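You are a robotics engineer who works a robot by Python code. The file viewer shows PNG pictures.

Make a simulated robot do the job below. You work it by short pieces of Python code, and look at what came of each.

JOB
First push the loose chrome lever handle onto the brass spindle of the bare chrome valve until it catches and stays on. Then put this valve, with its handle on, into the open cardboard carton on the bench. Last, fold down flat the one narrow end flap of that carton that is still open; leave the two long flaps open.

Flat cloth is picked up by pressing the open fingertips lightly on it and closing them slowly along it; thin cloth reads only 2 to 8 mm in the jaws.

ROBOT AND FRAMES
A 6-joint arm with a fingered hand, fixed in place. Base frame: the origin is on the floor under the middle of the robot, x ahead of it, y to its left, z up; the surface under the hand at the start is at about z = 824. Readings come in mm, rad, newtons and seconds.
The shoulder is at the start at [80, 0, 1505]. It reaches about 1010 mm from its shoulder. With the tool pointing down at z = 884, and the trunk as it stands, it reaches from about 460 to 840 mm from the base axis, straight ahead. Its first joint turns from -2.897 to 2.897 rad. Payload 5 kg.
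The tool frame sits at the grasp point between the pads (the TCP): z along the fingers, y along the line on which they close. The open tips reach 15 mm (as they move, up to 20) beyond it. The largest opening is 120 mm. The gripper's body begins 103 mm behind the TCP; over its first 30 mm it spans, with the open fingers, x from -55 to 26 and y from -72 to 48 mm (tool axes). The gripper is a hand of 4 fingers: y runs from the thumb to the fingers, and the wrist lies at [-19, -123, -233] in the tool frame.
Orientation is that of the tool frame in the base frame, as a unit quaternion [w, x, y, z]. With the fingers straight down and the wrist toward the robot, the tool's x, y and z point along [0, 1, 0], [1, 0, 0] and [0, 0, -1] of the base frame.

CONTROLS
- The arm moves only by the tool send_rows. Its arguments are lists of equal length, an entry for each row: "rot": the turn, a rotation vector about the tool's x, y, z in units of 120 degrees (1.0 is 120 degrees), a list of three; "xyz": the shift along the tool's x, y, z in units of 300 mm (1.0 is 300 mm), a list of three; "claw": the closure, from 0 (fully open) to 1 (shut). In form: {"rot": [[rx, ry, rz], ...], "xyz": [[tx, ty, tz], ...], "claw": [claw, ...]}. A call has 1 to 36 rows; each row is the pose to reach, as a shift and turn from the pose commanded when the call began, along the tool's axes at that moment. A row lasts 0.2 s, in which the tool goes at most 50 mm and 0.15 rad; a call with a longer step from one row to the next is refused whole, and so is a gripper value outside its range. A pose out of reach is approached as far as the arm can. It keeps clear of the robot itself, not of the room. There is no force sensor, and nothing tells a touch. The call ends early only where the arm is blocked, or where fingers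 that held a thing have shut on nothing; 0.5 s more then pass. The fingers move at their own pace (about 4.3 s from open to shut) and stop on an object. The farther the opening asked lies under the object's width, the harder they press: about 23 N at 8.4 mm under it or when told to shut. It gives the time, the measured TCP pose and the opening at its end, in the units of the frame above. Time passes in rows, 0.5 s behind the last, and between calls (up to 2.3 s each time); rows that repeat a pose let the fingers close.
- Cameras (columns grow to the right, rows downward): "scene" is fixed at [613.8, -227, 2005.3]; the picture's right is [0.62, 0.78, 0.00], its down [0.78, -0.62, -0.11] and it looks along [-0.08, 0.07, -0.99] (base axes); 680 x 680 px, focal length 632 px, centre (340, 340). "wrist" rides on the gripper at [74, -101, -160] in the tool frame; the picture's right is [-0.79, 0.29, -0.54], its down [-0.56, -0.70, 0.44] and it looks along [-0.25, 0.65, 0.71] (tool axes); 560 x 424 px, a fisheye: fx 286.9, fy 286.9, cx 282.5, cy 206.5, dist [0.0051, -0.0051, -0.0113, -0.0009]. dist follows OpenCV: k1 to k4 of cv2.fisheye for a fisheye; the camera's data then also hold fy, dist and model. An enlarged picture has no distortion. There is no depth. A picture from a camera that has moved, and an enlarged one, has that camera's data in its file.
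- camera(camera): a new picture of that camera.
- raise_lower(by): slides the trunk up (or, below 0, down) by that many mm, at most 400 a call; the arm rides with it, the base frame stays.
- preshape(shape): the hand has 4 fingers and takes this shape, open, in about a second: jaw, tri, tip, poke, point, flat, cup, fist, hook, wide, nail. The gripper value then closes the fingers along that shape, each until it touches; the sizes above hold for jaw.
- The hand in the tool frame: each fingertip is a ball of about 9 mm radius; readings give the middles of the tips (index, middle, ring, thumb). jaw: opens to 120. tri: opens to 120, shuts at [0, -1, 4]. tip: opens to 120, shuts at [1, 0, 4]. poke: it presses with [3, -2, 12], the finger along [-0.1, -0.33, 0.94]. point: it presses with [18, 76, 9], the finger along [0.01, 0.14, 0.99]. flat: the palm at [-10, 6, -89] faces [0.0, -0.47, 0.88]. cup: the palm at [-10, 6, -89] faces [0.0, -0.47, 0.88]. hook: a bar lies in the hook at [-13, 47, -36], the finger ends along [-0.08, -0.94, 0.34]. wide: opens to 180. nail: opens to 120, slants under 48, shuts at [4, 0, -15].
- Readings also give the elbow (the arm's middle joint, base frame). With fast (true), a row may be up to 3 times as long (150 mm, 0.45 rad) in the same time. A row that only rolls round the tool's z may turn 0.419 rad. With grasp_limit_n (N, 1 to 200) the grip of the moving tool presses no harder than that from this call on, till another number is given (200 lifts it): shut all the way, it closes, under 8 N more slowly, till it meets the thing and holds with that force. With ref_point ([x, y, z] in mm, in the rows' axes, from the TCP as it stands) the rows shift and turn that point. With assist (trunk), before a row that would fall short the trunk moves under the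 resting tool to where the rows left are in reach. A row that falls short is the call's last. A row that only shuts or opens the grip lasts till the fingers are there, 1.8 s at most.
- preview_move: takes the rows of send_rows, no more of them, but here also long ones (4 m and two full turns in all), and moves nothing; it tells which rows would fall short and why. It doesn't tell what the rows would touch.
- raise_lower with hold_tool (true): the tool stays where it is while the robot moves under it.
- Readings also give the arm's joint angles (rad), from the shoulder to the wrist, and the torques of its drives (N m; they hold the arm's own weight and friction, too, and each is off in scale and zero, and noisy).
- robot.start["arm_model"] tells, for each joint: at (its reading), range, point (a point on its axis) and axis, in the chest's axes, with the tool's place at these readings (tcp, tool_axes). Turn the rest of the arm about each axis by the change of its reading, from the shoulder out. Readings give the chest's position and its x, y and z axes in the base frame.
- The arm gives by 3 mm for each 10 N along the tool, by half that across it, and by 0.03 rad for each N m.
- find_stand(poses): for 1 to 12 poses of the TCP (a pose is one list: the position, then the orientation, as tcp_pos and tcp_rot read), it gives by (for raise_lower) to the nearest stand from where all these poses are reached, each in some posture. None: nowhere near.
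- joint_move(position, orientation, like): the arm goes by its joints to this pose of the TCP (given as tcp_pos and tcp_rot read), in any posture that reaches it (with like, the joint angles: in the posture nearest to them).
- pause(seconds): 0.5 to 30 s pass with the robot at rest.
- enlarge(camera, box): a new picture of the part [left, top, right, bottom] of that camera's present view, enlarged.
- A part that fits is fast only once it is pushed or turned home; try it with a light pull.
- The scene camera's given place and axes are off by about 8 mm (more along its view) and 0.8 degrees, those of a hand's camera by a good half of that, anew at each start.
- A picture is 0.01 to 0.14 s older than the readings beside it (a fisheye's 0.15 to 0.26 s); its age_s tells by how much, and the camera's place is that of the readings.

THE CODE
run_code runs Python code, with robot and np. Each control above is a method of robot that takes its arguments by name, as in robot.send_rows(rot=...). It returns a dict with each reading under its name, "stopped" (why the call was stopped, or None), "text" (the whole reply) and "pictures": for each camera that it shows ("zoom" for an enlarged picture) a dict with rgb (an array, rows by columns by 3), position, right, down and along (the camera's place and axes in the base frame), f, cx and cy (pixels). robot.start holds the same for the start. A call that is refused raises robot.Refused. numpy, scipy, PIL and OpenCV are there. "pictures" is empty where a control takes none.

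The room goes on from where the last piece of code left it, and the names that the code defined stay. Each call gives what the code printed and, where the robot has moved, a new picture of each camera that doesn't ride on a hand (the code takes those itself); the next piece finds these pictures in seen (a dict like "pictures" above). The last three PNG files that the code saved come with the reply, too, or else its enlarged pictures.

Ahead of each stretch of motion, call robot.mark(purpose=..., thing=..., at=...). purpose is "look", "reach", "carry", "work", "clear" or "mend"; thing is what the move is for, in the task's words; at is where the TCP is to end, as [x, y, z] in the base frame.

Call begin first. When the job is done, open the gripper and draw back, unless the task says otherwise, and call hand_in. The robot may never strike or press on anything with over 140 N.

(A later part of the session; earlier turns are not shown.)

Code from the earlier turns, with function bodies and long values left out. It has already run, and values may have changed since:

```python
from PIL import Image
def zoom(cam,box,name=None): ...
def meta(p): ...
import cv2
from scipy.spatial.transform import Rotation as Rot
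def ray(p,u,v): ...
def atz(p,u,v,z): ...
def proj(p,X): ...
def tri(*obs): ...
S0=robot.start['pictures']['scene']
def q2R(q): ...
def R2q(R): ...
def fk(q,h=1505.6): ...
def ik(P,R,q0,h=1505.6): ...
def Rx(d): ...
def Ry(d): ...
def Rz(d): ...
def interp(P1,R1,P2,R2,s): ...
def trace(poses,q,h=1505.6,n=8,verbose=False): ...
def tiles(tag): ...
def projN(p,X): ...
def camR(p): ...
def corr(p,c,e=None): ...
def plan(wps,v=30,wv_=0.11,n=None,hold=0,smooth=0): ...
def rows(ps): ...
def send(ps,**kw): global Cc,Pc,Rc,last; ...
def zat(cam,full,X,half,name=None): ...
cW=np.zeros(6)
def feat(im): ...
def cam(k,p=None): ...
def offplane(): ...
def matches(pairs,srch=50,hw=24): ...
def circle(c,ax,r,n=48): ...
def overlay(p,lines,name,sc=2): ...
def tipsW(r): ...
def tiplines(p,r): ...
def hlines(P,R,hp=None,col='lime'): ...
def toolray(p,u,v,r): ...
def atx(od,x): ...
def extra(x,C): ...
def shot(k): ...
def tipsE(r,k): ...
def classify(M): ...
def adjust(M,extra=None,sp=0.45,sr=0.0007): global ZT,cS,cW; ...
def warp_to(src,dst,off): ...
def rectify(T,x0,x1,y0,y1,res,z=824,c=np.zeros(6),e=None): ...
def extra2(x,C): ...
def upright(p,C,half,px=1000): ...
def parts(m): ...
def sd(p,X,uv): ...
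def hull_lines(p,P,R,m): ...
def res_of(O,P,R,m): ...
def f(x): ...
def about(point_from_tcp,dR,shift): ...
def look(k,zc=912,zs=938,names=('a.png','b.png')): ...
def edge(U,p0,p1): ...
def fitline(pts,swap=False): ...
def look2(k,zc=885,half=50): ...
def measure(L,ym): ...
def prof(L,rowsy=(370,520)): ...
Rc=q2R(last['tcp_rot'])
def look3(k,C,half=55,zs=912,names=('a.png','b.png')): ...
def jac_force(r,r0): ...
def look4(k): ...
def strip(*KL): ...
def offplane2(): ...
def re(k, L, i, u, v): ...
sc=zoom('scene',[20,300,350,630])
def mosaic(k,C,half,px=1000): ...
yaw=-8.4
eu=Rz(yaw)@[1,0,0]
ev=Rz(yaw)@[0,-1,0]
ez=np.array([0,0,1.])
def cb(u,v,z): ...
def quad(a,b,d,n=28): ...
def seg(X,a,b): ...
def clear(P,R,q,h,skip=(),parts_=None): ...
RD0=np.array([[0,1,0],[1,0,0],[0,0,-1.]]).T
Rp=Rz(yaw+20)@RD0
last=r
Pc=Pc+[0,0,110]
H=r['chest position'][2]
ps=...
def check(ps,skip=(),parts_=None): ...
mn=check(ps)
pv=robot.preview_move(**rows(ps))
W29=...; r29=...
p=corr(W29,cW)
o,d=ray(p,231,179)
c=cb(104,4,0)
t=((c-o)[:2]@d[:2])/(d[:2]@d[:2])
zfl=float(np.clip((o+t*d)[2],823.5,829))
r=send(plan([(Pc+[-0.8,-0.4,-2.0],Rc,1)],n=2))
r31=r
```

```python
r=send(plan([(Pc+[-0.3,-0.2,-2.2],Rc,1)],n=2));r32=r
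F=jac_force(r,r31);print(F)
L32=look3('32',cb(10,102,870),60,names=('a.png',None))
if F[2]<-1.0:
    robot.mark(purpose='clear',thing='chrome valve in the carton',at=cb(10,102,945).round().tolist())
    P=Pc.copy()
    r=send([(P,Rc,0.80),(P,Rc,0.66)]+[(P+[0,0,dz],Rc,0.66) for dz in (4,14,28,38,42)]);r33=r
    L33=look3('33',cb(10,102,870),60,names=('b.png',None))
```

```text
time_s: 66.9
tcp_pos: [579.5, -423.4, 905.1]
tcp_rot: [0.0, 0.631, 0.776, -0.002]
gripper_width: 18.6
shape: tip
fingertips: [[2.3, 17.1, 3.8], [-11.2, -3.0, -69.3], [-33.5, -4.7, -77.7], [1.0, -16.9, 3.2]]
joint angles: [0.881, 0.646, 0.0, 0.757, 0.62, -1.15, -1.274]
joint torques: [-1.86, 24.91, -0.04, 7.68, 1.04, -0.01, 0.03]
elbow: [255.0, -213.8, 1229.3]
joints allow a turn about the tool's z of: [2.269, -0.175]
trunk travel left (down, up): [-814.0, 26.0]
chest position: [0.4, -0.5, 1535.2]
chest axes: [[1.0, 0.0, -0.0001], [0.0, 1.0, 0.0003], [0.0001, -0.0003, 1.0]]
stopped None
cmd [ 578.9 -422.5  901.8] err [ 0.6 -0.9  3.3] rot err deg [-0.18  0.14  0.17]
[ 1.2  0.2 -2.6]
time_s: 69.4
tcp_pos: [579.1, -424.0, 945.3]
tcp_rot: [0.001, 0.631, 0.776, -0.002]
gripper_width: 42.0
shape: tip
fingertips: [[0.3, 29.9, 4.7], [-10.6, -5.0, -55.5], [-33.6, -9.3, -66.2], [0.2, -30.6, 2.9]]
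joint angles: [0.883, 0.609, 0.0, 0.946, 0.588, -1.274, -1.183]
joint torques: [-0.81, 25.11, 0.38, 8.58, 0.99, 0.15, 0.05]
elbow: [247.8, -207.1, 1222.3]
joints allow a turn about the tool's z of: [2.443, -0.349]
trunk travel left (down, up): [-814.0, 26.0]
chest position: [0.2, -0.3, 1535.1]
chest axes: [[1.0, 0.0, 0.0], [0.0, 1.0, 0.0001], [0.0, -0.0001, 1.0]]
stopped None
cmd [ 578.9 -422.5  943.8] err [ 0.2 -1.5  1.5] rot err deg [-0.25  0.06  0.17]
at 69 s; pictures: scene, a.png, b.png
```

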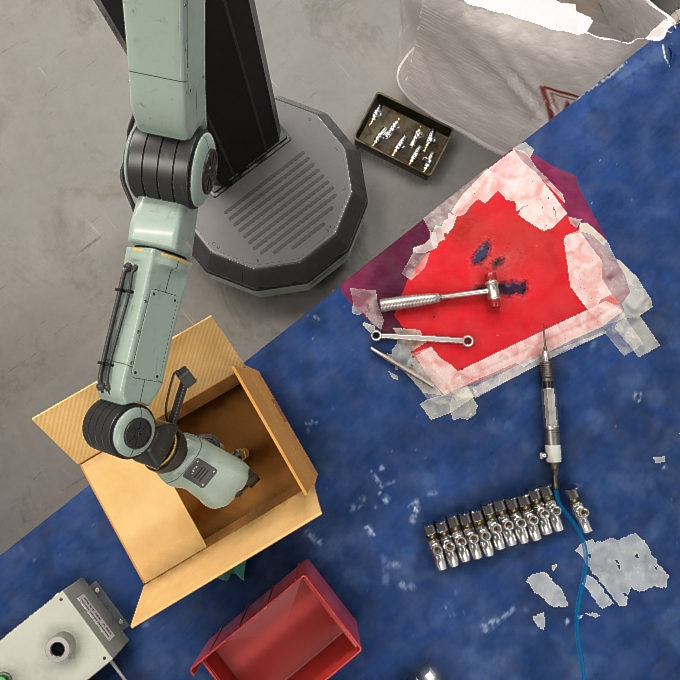

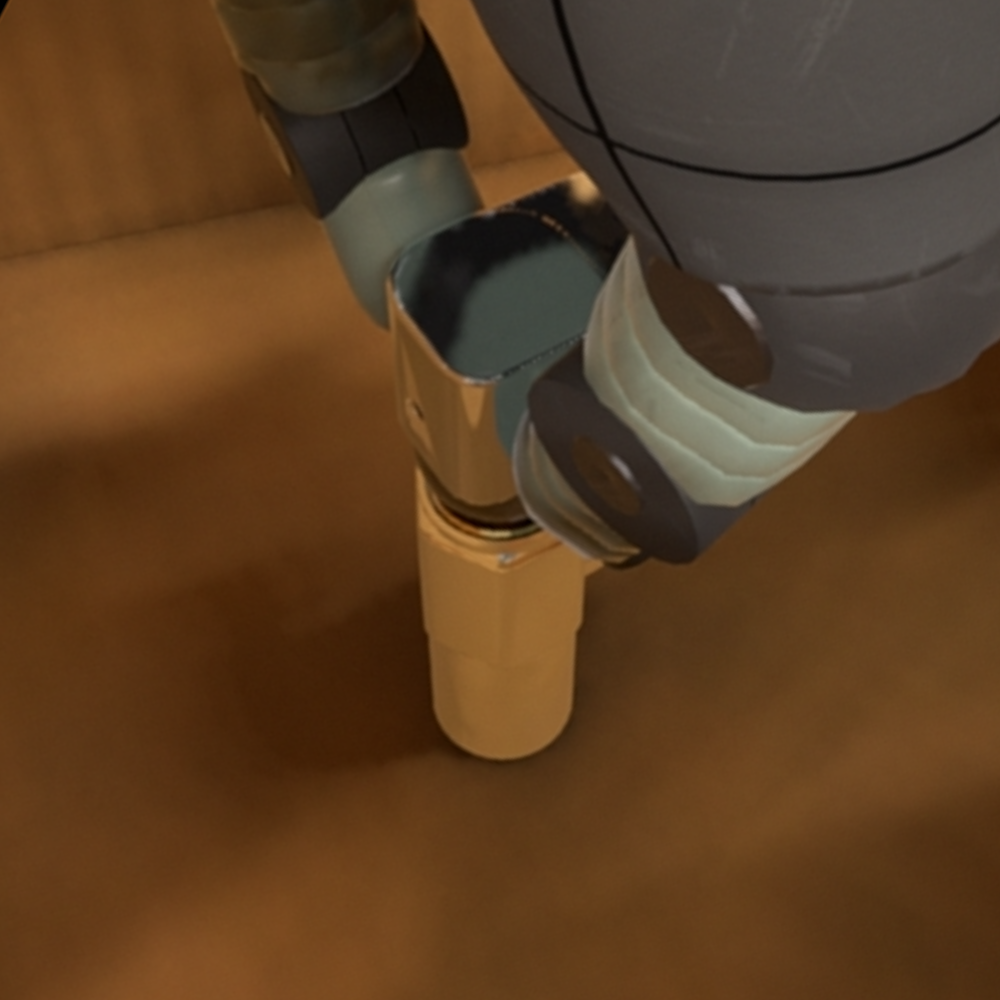

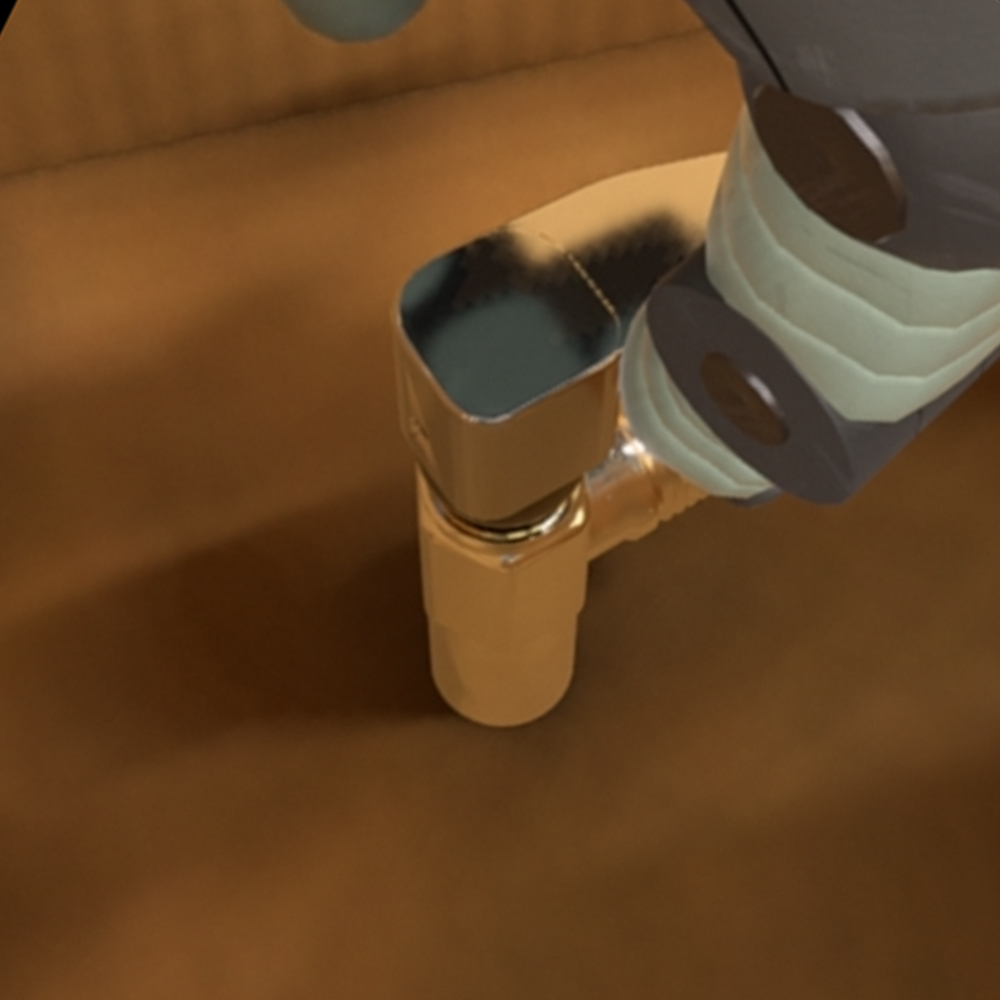

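```python
RF0=Rz(yaw)@RD0
def fpose(th,r=85,off=11.0):
    t=np.radians(th);al=-25+20*min(max(th,0),90)/90
    R=Rot.from_rotvec(eu*np.radians(al)).as_matrix()@RF0
    B=cb(0,2,992)+r*(np.sin(t)*ev+np.cos(t)*ez)+off*(-np.cos(t)*ev+np.sin(t)*ez)
    return B-R@[0,0,4],R
P0f,R0f=fpose(0,off=22)
Rmid=interp(Pc,Rc,P0f,R0f,.25)[1]
ps=plan([(cb(8,100,1060),Rc,0.66),(cb(4,75,1150),interp(Pc,Rc,P0f,R0f,.5)[1],0.66),(cb(0,-35,1150),R0f,0.66),(P0f,R0f,0.66)],v=36,smooth=0.9)
mn=check(ps,skip=('valve','outlet','lever'));pv=robot.preview_move(**rows(ps));print(pv['text'])
if mn>5 and 'every row is in reach' in pv['text']:
    robot.mark(purpose='reach',thing='open narrow end flap of the carton',at=P0f.round().tolist())
    r=send(ps);r34=r
    W34=robot.camera(camera='wrist')['pictures']['wrist'];Image.fromarray(W34['rgb']).resize((1120,848),Image.LANCZOS).save('a.png')
    s34=zoom('scene',[20,300,350,630],'b.png')
    s34v=zat('scene',cam('S',S0),cb(10,110,880),35,'c.png')
```

```text
[ 579. -422.  950.] [ 0.88  0.6   0.    0.97  0.59 -1.29 -1.17] 0.0 (37, 'curl2', 'far')
[ 579. -422.  970.] [ 0.88  0.6   0.    1.04  0.58 -1.34 -1.14] 0.0 (45, 'curl2', 'far')
[ 579. -421. 1002.] [ 0.88  0.59  0.    1.14  0.57 -1.42 -1.08] 0.0 (58, 'curl', 'px')
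[ 578. -420. 1041.] [ 0.88  0.6   0.    1.25  0.56 -1.51 -1.02] 0.0 (59, 'knuck', 'near')
[ 578. -414. 1080.] [ 0.86  0.58  0.    1.4   0.51 -1.57 -0.93] 0.0 (67, 'index', 'near')
[ 578. -403. 1117.] [ 0.81  0.54  0.    1.59  0.41 -1.61 -0.83] 0.0 (65, 'index', 'near')
[ 579. -384. 1143.] [ 0.75  0.5   0.    1.74  0.28 -1.64 -0.74] 0.0 (59, 'index', 'near')
[ 583. -350. 1150.] [ 0.65  0.43  0.    1.87  0.14 -1.62 -0.66] 0.0 (42, 'index', 'near')
[ 587. -312. 1149.] [ 0.53  0.37  0.    1.96 -0.02 -1.6  -0.57] 0.0 (34, 'thumb', 'near')
[ 589. -292. 1134.] [ 0.46  0.32  0.    1.97 -0.13 -1.54 -0.51] 0.0 (29, 'thumb', 'near')
[ 589. -293. 1106.] [ 0.45  0.28  0.    1.93 -0.14 -1.46 -0.5 ] 0.0 (14, 'thumb', 'near')
[ 588. -297. 1087.] [ 0.46  0.26  0.    1.9  -0.14 -1.41 -0.49] 0.0 (10, 'thumb', 'near')
[ 588. -298. 1081.] [ 0.47  0.25  0.    1.89 -0.13 -1.39 -0.49] 0.0 (9, 'thumb', 'near')
every row is in reach
fingertips at the last pose, as now bent (base frame): [[618.0, -304.0, 1078.0], [586.0, -283.0, 1138.0], [580.0, -298.0, 1156.0], [558.0, -294.0, 1080.0]]
time_s: 72.3
tcp_pos: [589.6, -296.2, 1084.5]
tcp_rot: [0.141, 0.738, 0.639, -0.163]
gripper_width: 42.0
shape: tip
fingertips: [[0.3, 29.9, 4.7], [-10.6, -5.0, -55.5], [-33.6, -9.3, -66.2], [0.2, -30.6, 2.9]]
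joint angles: [0.463, 0.258, 0.0, 1.89, -0.133, -1.401, -0.497]
joint torques: [-1.15, 17.2, 0.32, 9.38, -0.19, 1.24, -0.05]
elbow: [204.5, -61.6, 1150.8]
joints allow a turn about the tool's z of: [2.094, -1.396]
trunk travel left (down, up): [-814.0, 26.0]
chest position: [0.3, -0.3, 1535.2]
chest axes: [[1.0, 0.0, -0.0001], [0.0, 1.0, 0.0001], [0.0001, -0.0001, 1.0]]
stopped None
cmd [ 588.2 -298.  1080.6] err [1.4 1.8 3.9] rot err deg [ 0.1  -0.    0.17]
at 72 s; pictures: scene, a.png, b.png, c.png
```

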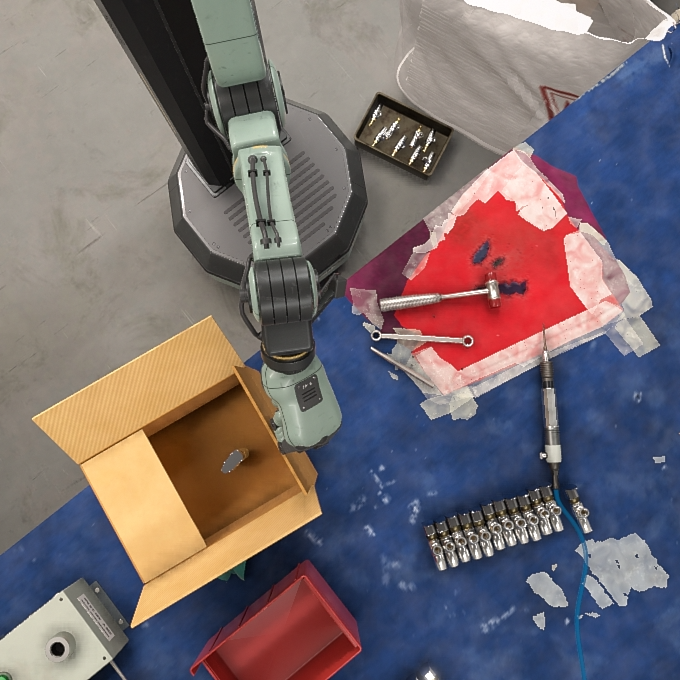

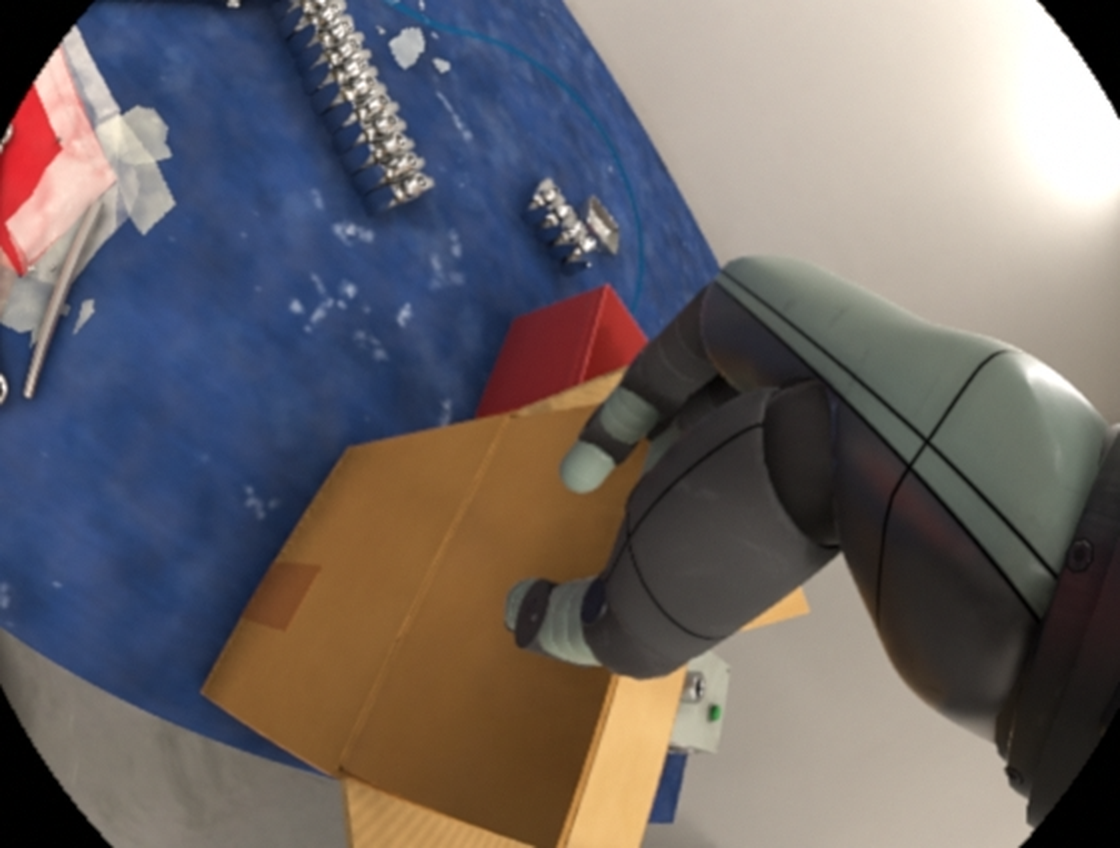

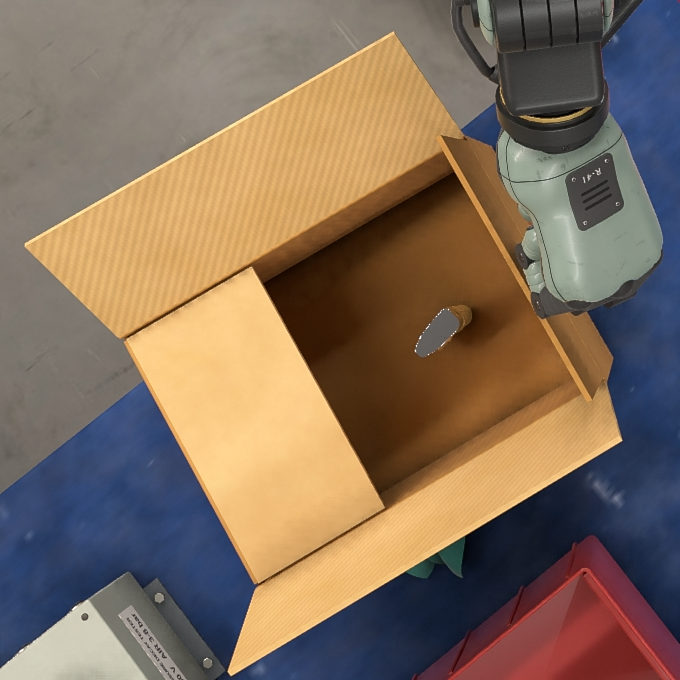

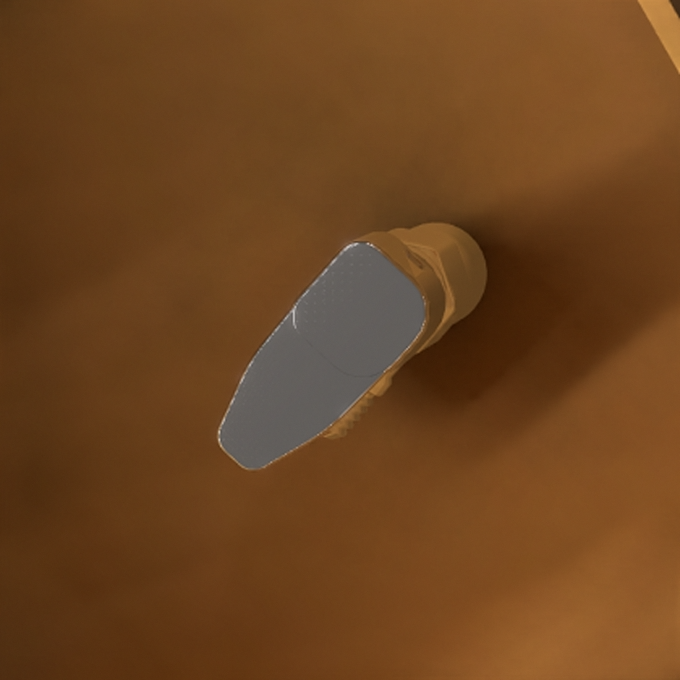

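```python
def carton_shift():
    s=zoom('scene',[20,300,350,630]);out=[]
    for (u,v) in ((25,245),(230,660),(256,583)):
        a=sc['rgb'][max(v-14,0):v+14,u-14:u+14];b=s['rgb'][max(v-40,0):v+40,max(u-40,0):u+40]
        res=cv2.matchTemplate(b,a,cv2.TM_CCOEFF_NORMED);_,mx,_,(i,j)=cv2.minMaxLoc(res)
        out.append((i+max(u-40,0)-(u-14),j+max(v-40,0)-(v-14),round(mx,2)))
    return s,out
robot.mark(purpose='work',thing='fold the narrow end flap of the carton down flat',at=fpose(92)[0].round().tolist())
r=send([(*fpose(0,off=17),0.66)]+[(*fpose(t),0.66) for t in (3,11,20,29,36,40)]);r35=r
s35,sh=carton_shift();print(sh,jac_force(r,r34));Image.fromarray(s35['rgb']).save('a.png')
if max(abs(a)+abs(b) for a,b,_ in sh)<=4 and not r['stopped']:
    ps=[(*fpose(t),0.66) for t in (45,54,63,72,80,86,90,92)]
    check(ps,skip=('valve','outlet','lever'),parts_=('px','mx','far'))
    r=send(ps);r36=r
    s36,sh=carton_shift();print(sh);Image.fromarray(s36['rgb']).save('b.png')
    W36=robot.camera(camera='wrist')['pictures']['wrist'];Image.fromarray(W36['rgb']).resize((1120,848),Image.LANCZOS).save('c.png')
```

```text
time_s: 74.2
tcp_pos: [579.6, -366.8, 1068.9]
tcp_rot: [0.091, 0.75, 0.647, -0.105]
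gripper_width: 38.2
shape: tip
fingertips: [[0.3, 29.9, 4.7], [-10.6, -5.0, -55.5], [-33.6, -9.3, -66.2], [0.0, -30.2, 3.5]]
joint angles: [0.667, 0.347, 0.0, 1.74, 0.108, -1.4, -0.595]
joint torques: [-1.96, 19.58, 0.38, 8.62, 0.01, 1.09, 0.03]
elbow: [216.2, -109.6, 1165.6]
joints allow a turn about the tool's z of: [2.443, -1.745]
trunk travel left (down, up): [-814.0, 26.0]
chest position: [0.2, -0.4, 1535.1]
chest axes: [[1.0, 0.0, 0.0], [0.0, 1.0, 0.0002], [0.0, -0.0002, 1.0]]
stopped None
cmd [ 578.1 -366.1 1068. ] err [ 1.5 -0.7  0.9] rot err deg [ 0.13 -0.06 -0.03]
[(0, 0, 1.0), (0, 0, 1.0), (0, 0, 1.0)] [0.4 0.8 1.2]
[ 577. -372. 1064.] [ 0.69  0.35  0.    1.72  0.13 -1.39 -0.61] 0.0 (81, 'index', 'px')
[ 576. -382. 1055.] [ 0.72  0.37  0.    1.67  0.18 -1.38 -0.62] 0.0 (78, 'index', 'px')
[ 574. -391. 1044.] [ 0.75  0.38  0.    1.62  0.22 -1.36 -0.64] 0.0 (75, 'thumb', 'mx')
[ 573. -397. 1033.] [ 0.77  0.39  0.    1.56  0.26 -1.35 -0.65] 0.0 (69, 'thumb', 'mx')
[ 573. -402. 1022.] [ 0.79  0.4   0.    1.52  0.29 -1.33 -0.67] 0.0 (65, 'thumb', 'mx')
[ 572. -404. 1013.] [ 0.8   0.41  0.    1.48  0.31 -1.32 -0.68] 0.0 (62, 'thumb', 'mx')
[ 572. -405. 1007.] [ 0.81  0.41  0.    1.46  0.33 -1.31 -0.68] 0.0 (60, 'thenar', 'mx')
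[ 572. -406. 1004.] [ 0.81  0.41  0.    1.45  0.33 -1.3  -0.69] 0.0 (58, 'thenar', 'mx')
time_s: 76.3
tcp_pos: [573.1, -405.7, 1009.4]
tcp_rot: [0.031, 0.755, 0.654, -0.031]
gripper_width: 41.9
shape: tip
fingertips: [[0.3, 29.9, 4.7], [-10.6, -5.0, -55.5], [-33.6, -9.3, -66.2], [0.3, -29.2, 2.9]]
joint angles: [0.806, 0.417, 0.0, 1.456, 0.337, -1.306, -0.686]
joint torques: [-1.05, 17.37, 0.68, 6.66, -0.37, 0.2, -0.09]
elbow: [219.3, -142.8, 1179.6]
joints allow a turn about the tool's z of: [2.618, -1.222]
trunk travel left (down, up): [-814.0, 26.0]
chest position: [0.3, 0.8, 1534.3]
chest axes: [[1.0, 0.0001, 0.0006], [-0.0001, 1.0, -0.0006], [-0.0006, 0.0006, 1.0]]
stopped None
cmd [ 572.3 -405.6 1004. ] err [ 0.8 -0.1  5.4] rot err deg [-0.07 -0.35  0.22]
[(0, 0, 1.0), (0, 0, 1.0), (0, 0, 1.0)]
at 76 s; pictures: scene, a.png, b.png, c.png
```

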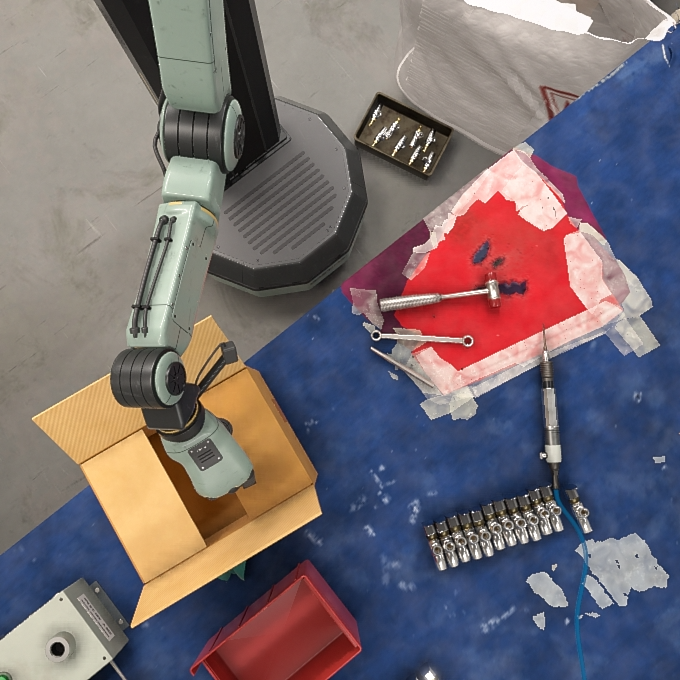

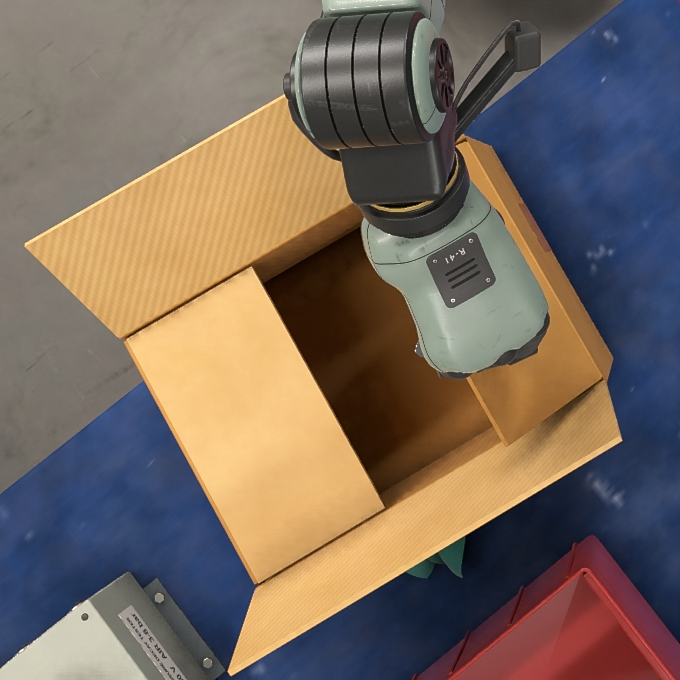

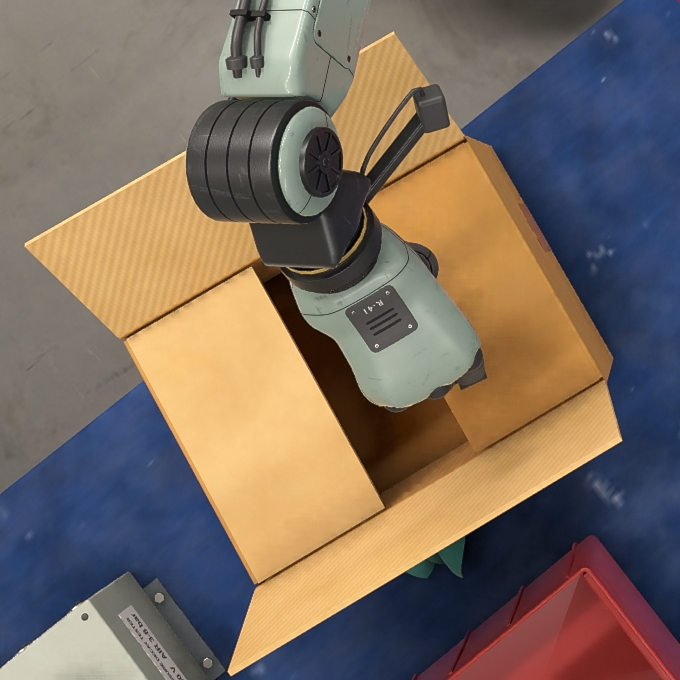

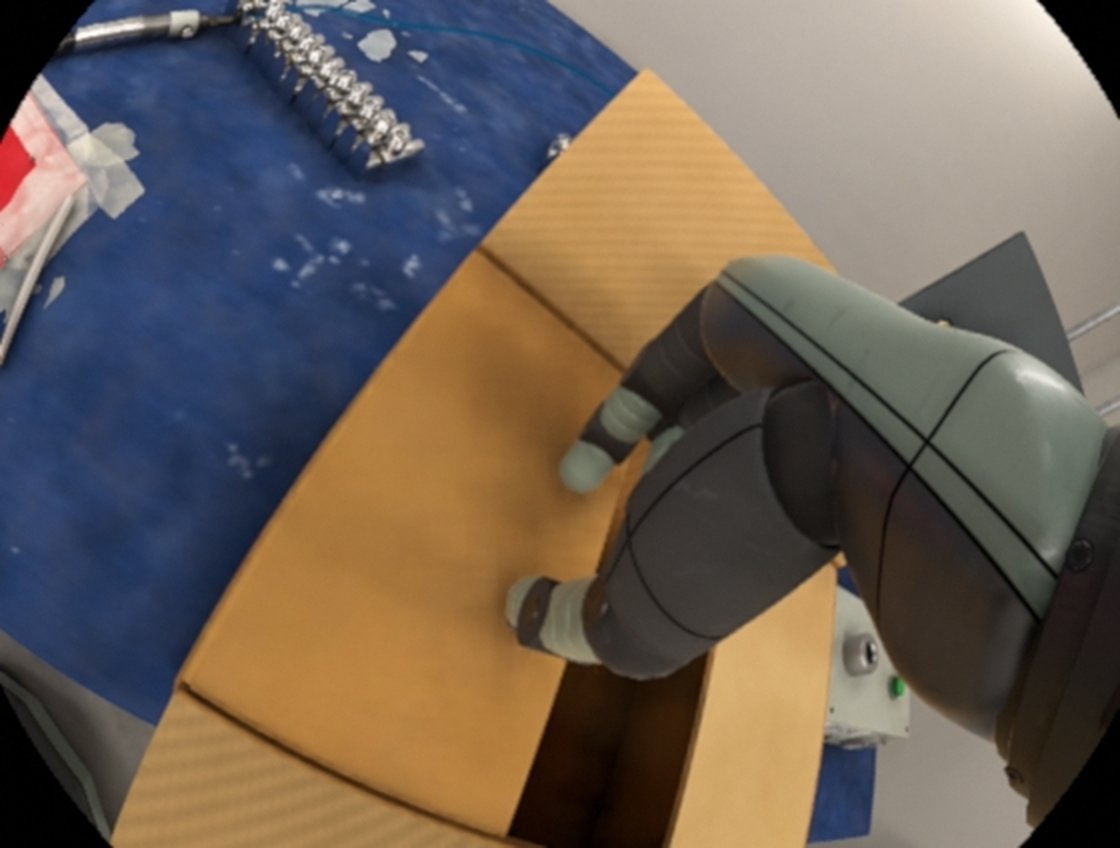

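```python
Pe=cb(0,-5,1170)
robot.mark(purpose='clear',thing='folded end flap of the carton',at=Pe.round().tolist())
ps=plan([(Pc+[0,0,70],Rc,0.42),(Pe,Rc,0.0)],v=18,smooth=2)
r=send(ps);r37=r
s37,sh=carton_shift();print(sh);Image.fromarray(s37['rgb']).resize((1360,1360),Image.LANCZOS).save('a.png')
W37=shot('37');C37=mosaic('37',cb(0,90,993),190);Image.fromarray(C37['rgb']).save('b.png')
s37v=zat('scene',cam('S',S0),cb(10,120,900),35,'c.png')
```

```text
time_s: 79.6
tcp_pos: [588.6, -314.6, 1171.6]
tcp_rot: [0.029, 0.756, 0.654, -0.033]
gripper_width: 106.3
shape: tip
fingertips: [[0.6, 62.6, 4.8], [-10.6, -5.0, -55.5], [-33.6, -9.3, -66.2], [-0.3, -64.2, 3.1]]
joint angles: [0.653, 0.475, 0.0, 1.892, 0.237, -1.747, -0.421]
joint torques: [-0.72, 21.91, 0.02, 7.85, 0.34, 0.82, 0.15]
elbow: [256.4, -133.1, 1192.2]
joints allow a turn about the tool's z of: [1.571, -0.873]
trunk travel left (down, up): [-814.0, 26.0]
chest position: [0.2, -0.6, 1534.5]
chest axes: [[1.0, 0.0, -0.0001], [0.0, 1.0, 0.0001], [0.0001, -0.0001, 1.0]]
stopped None
cmd [ 585.7 -314.6 1170. ] err [ 2.9 -0.   1.6] rot err deg [-0.04 -0.03  0.13]
[(0, 0, 0.99), (0, 0, 1.0), (0, 0, 1.0)]
at 95 s; pictures: scene, a.png, b.png, c.png
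```

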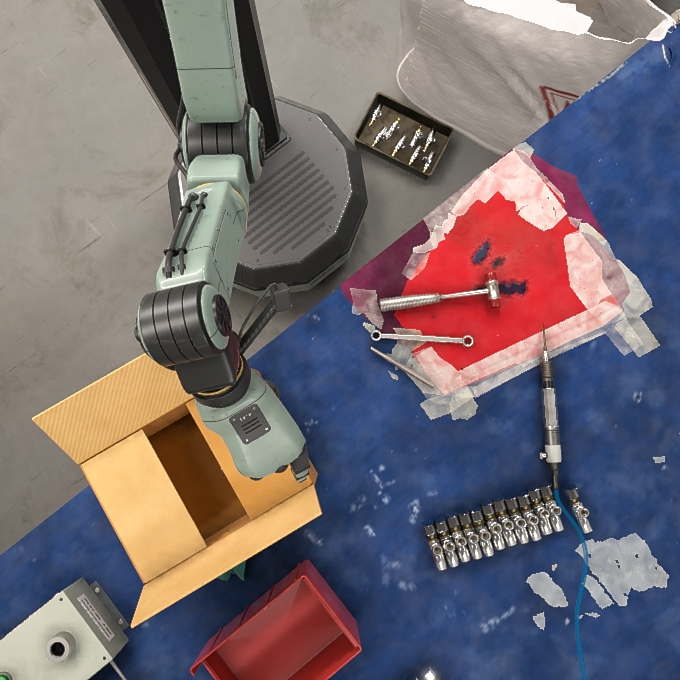

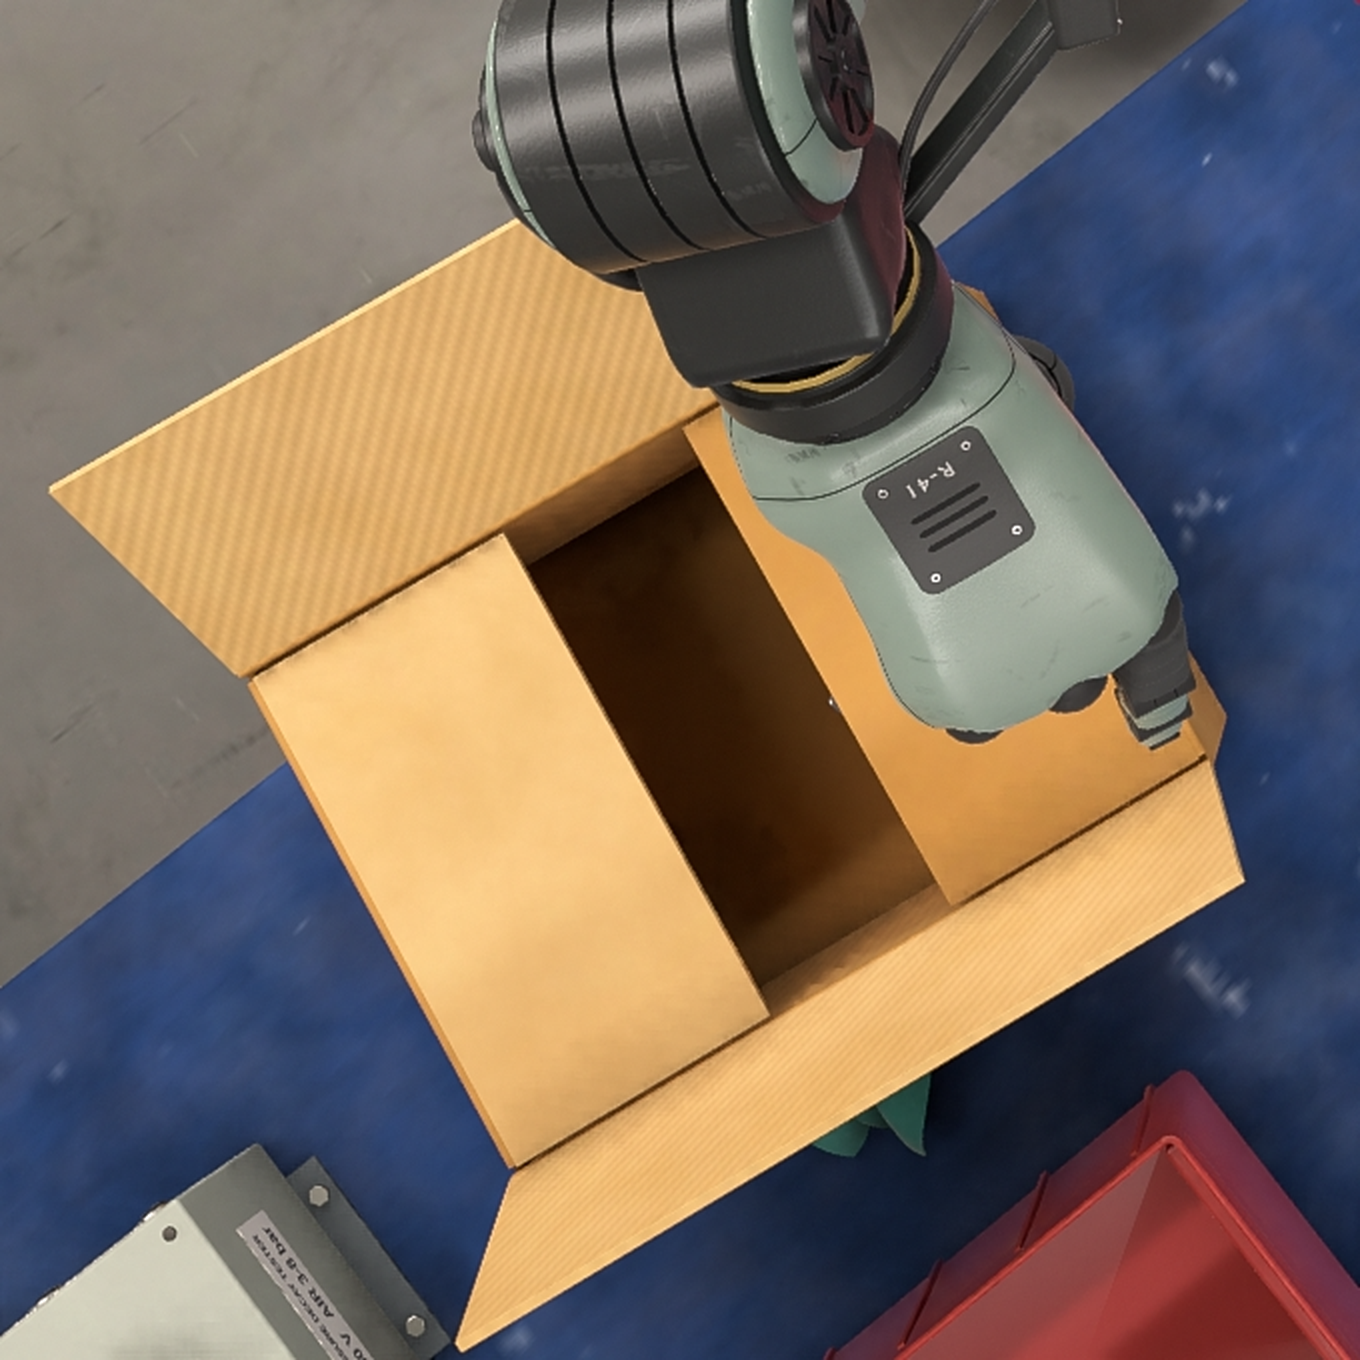

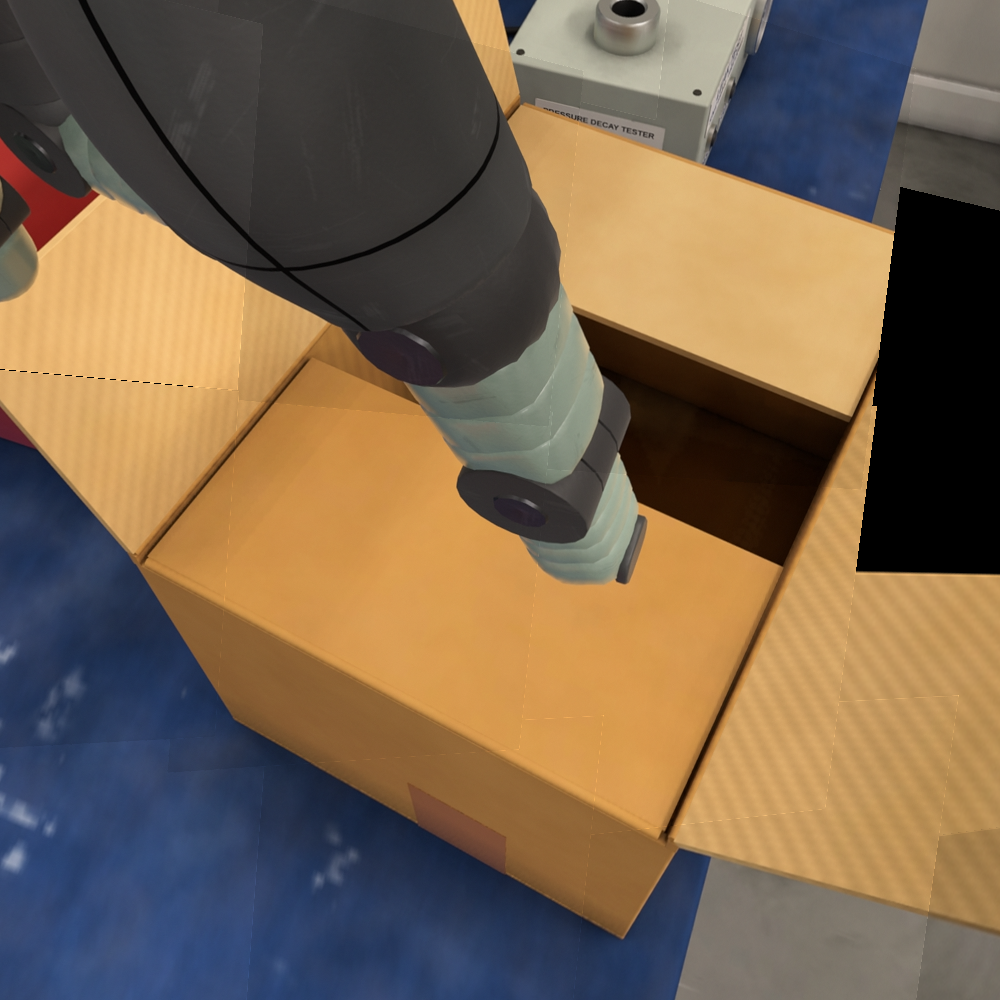

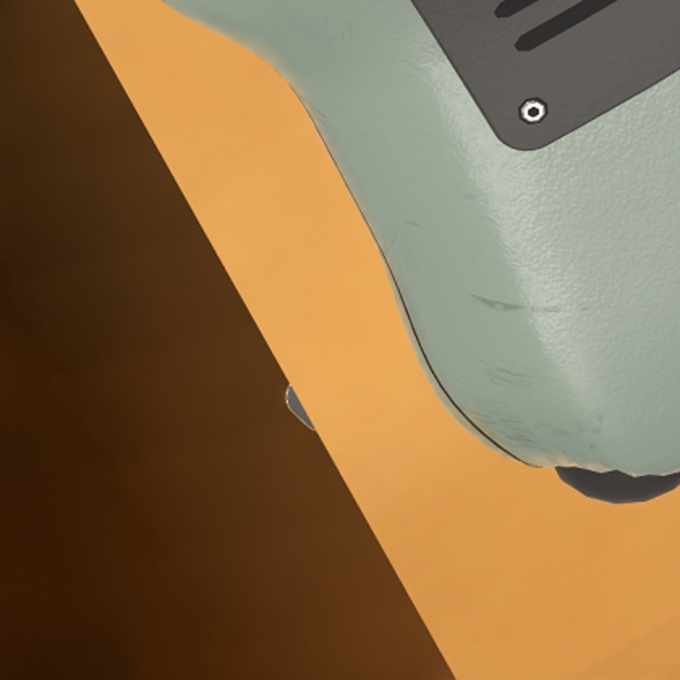

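```python
S37=cam('S',s37)
t1=tri((S37,952/2,905/2),(C37,312,359));t2=tri((S37,683/2,428/2),(C37,782,567));h1=tri((S37,1202/2,758/2),(C37,148,560));f1=tri((S37,503/2,533/2),(C37,850,416))
print(t1,t2,h1,f1,'flap slope deg',np.degrees(np.arcsin((t1[0][2]-h1[0][2])/106)))
print('lever tip before/after',atz(cam('S',s34v),218,436,912),atz(cam('S',s37v),286,399,912))
now=robot.camera(camera='scene')['pictures']['scene']['rgb']
Image.fromarray(np.hstack([S0['rgb'],now])).save('a.png')
```

```text
(array([ 669.6, -444.6,  993.7]), [1.4, 1.4]) (array([ 466.7, -413.1,  999.6]), [0.7, 0.7]) (array([ 686.4, -339. ,  990. ]), [1.8, 1.8]) (array([ 455.3, -490.3,  997.6]), [0.5, 0.5]) flap slope deg 2.000353367855833
lever tip before/after [ 579.618 -449.552  912.   ] [ 579.874 -449.75   912.   ]
at 97 s; pictures: a.png
```

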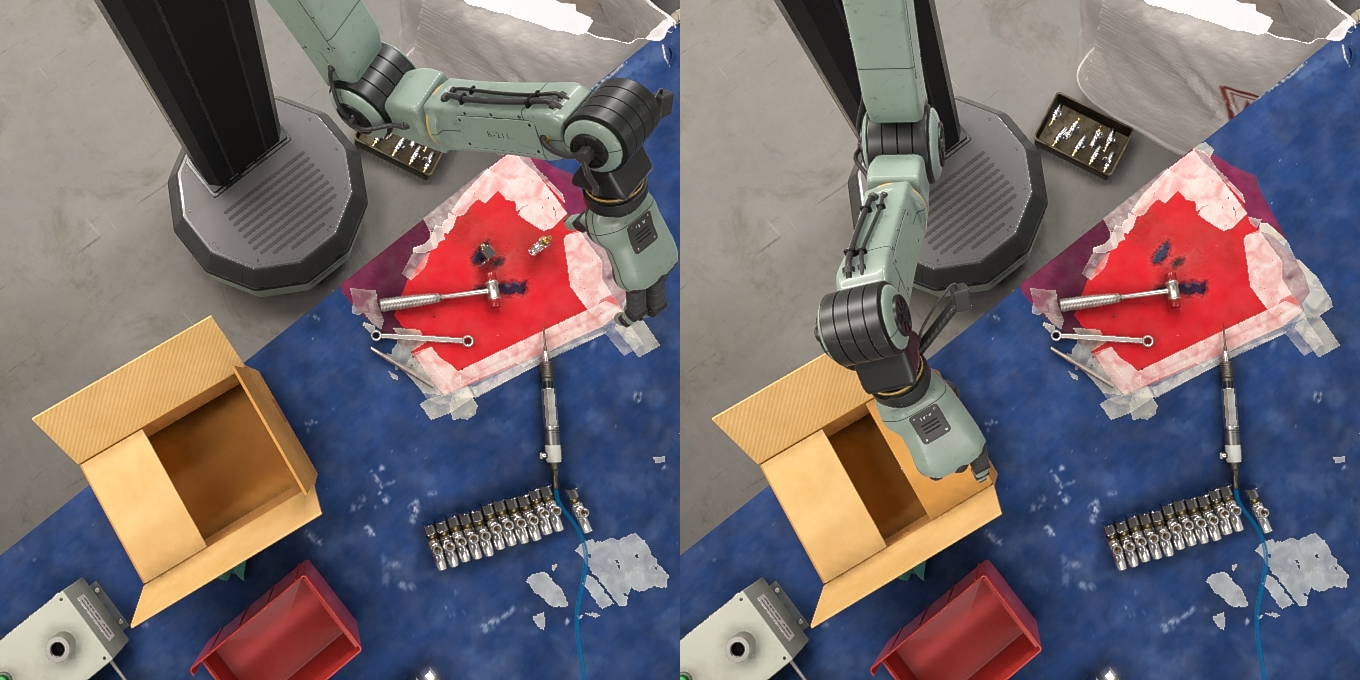

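Request:
hand_in()

```text
Handed in.
```

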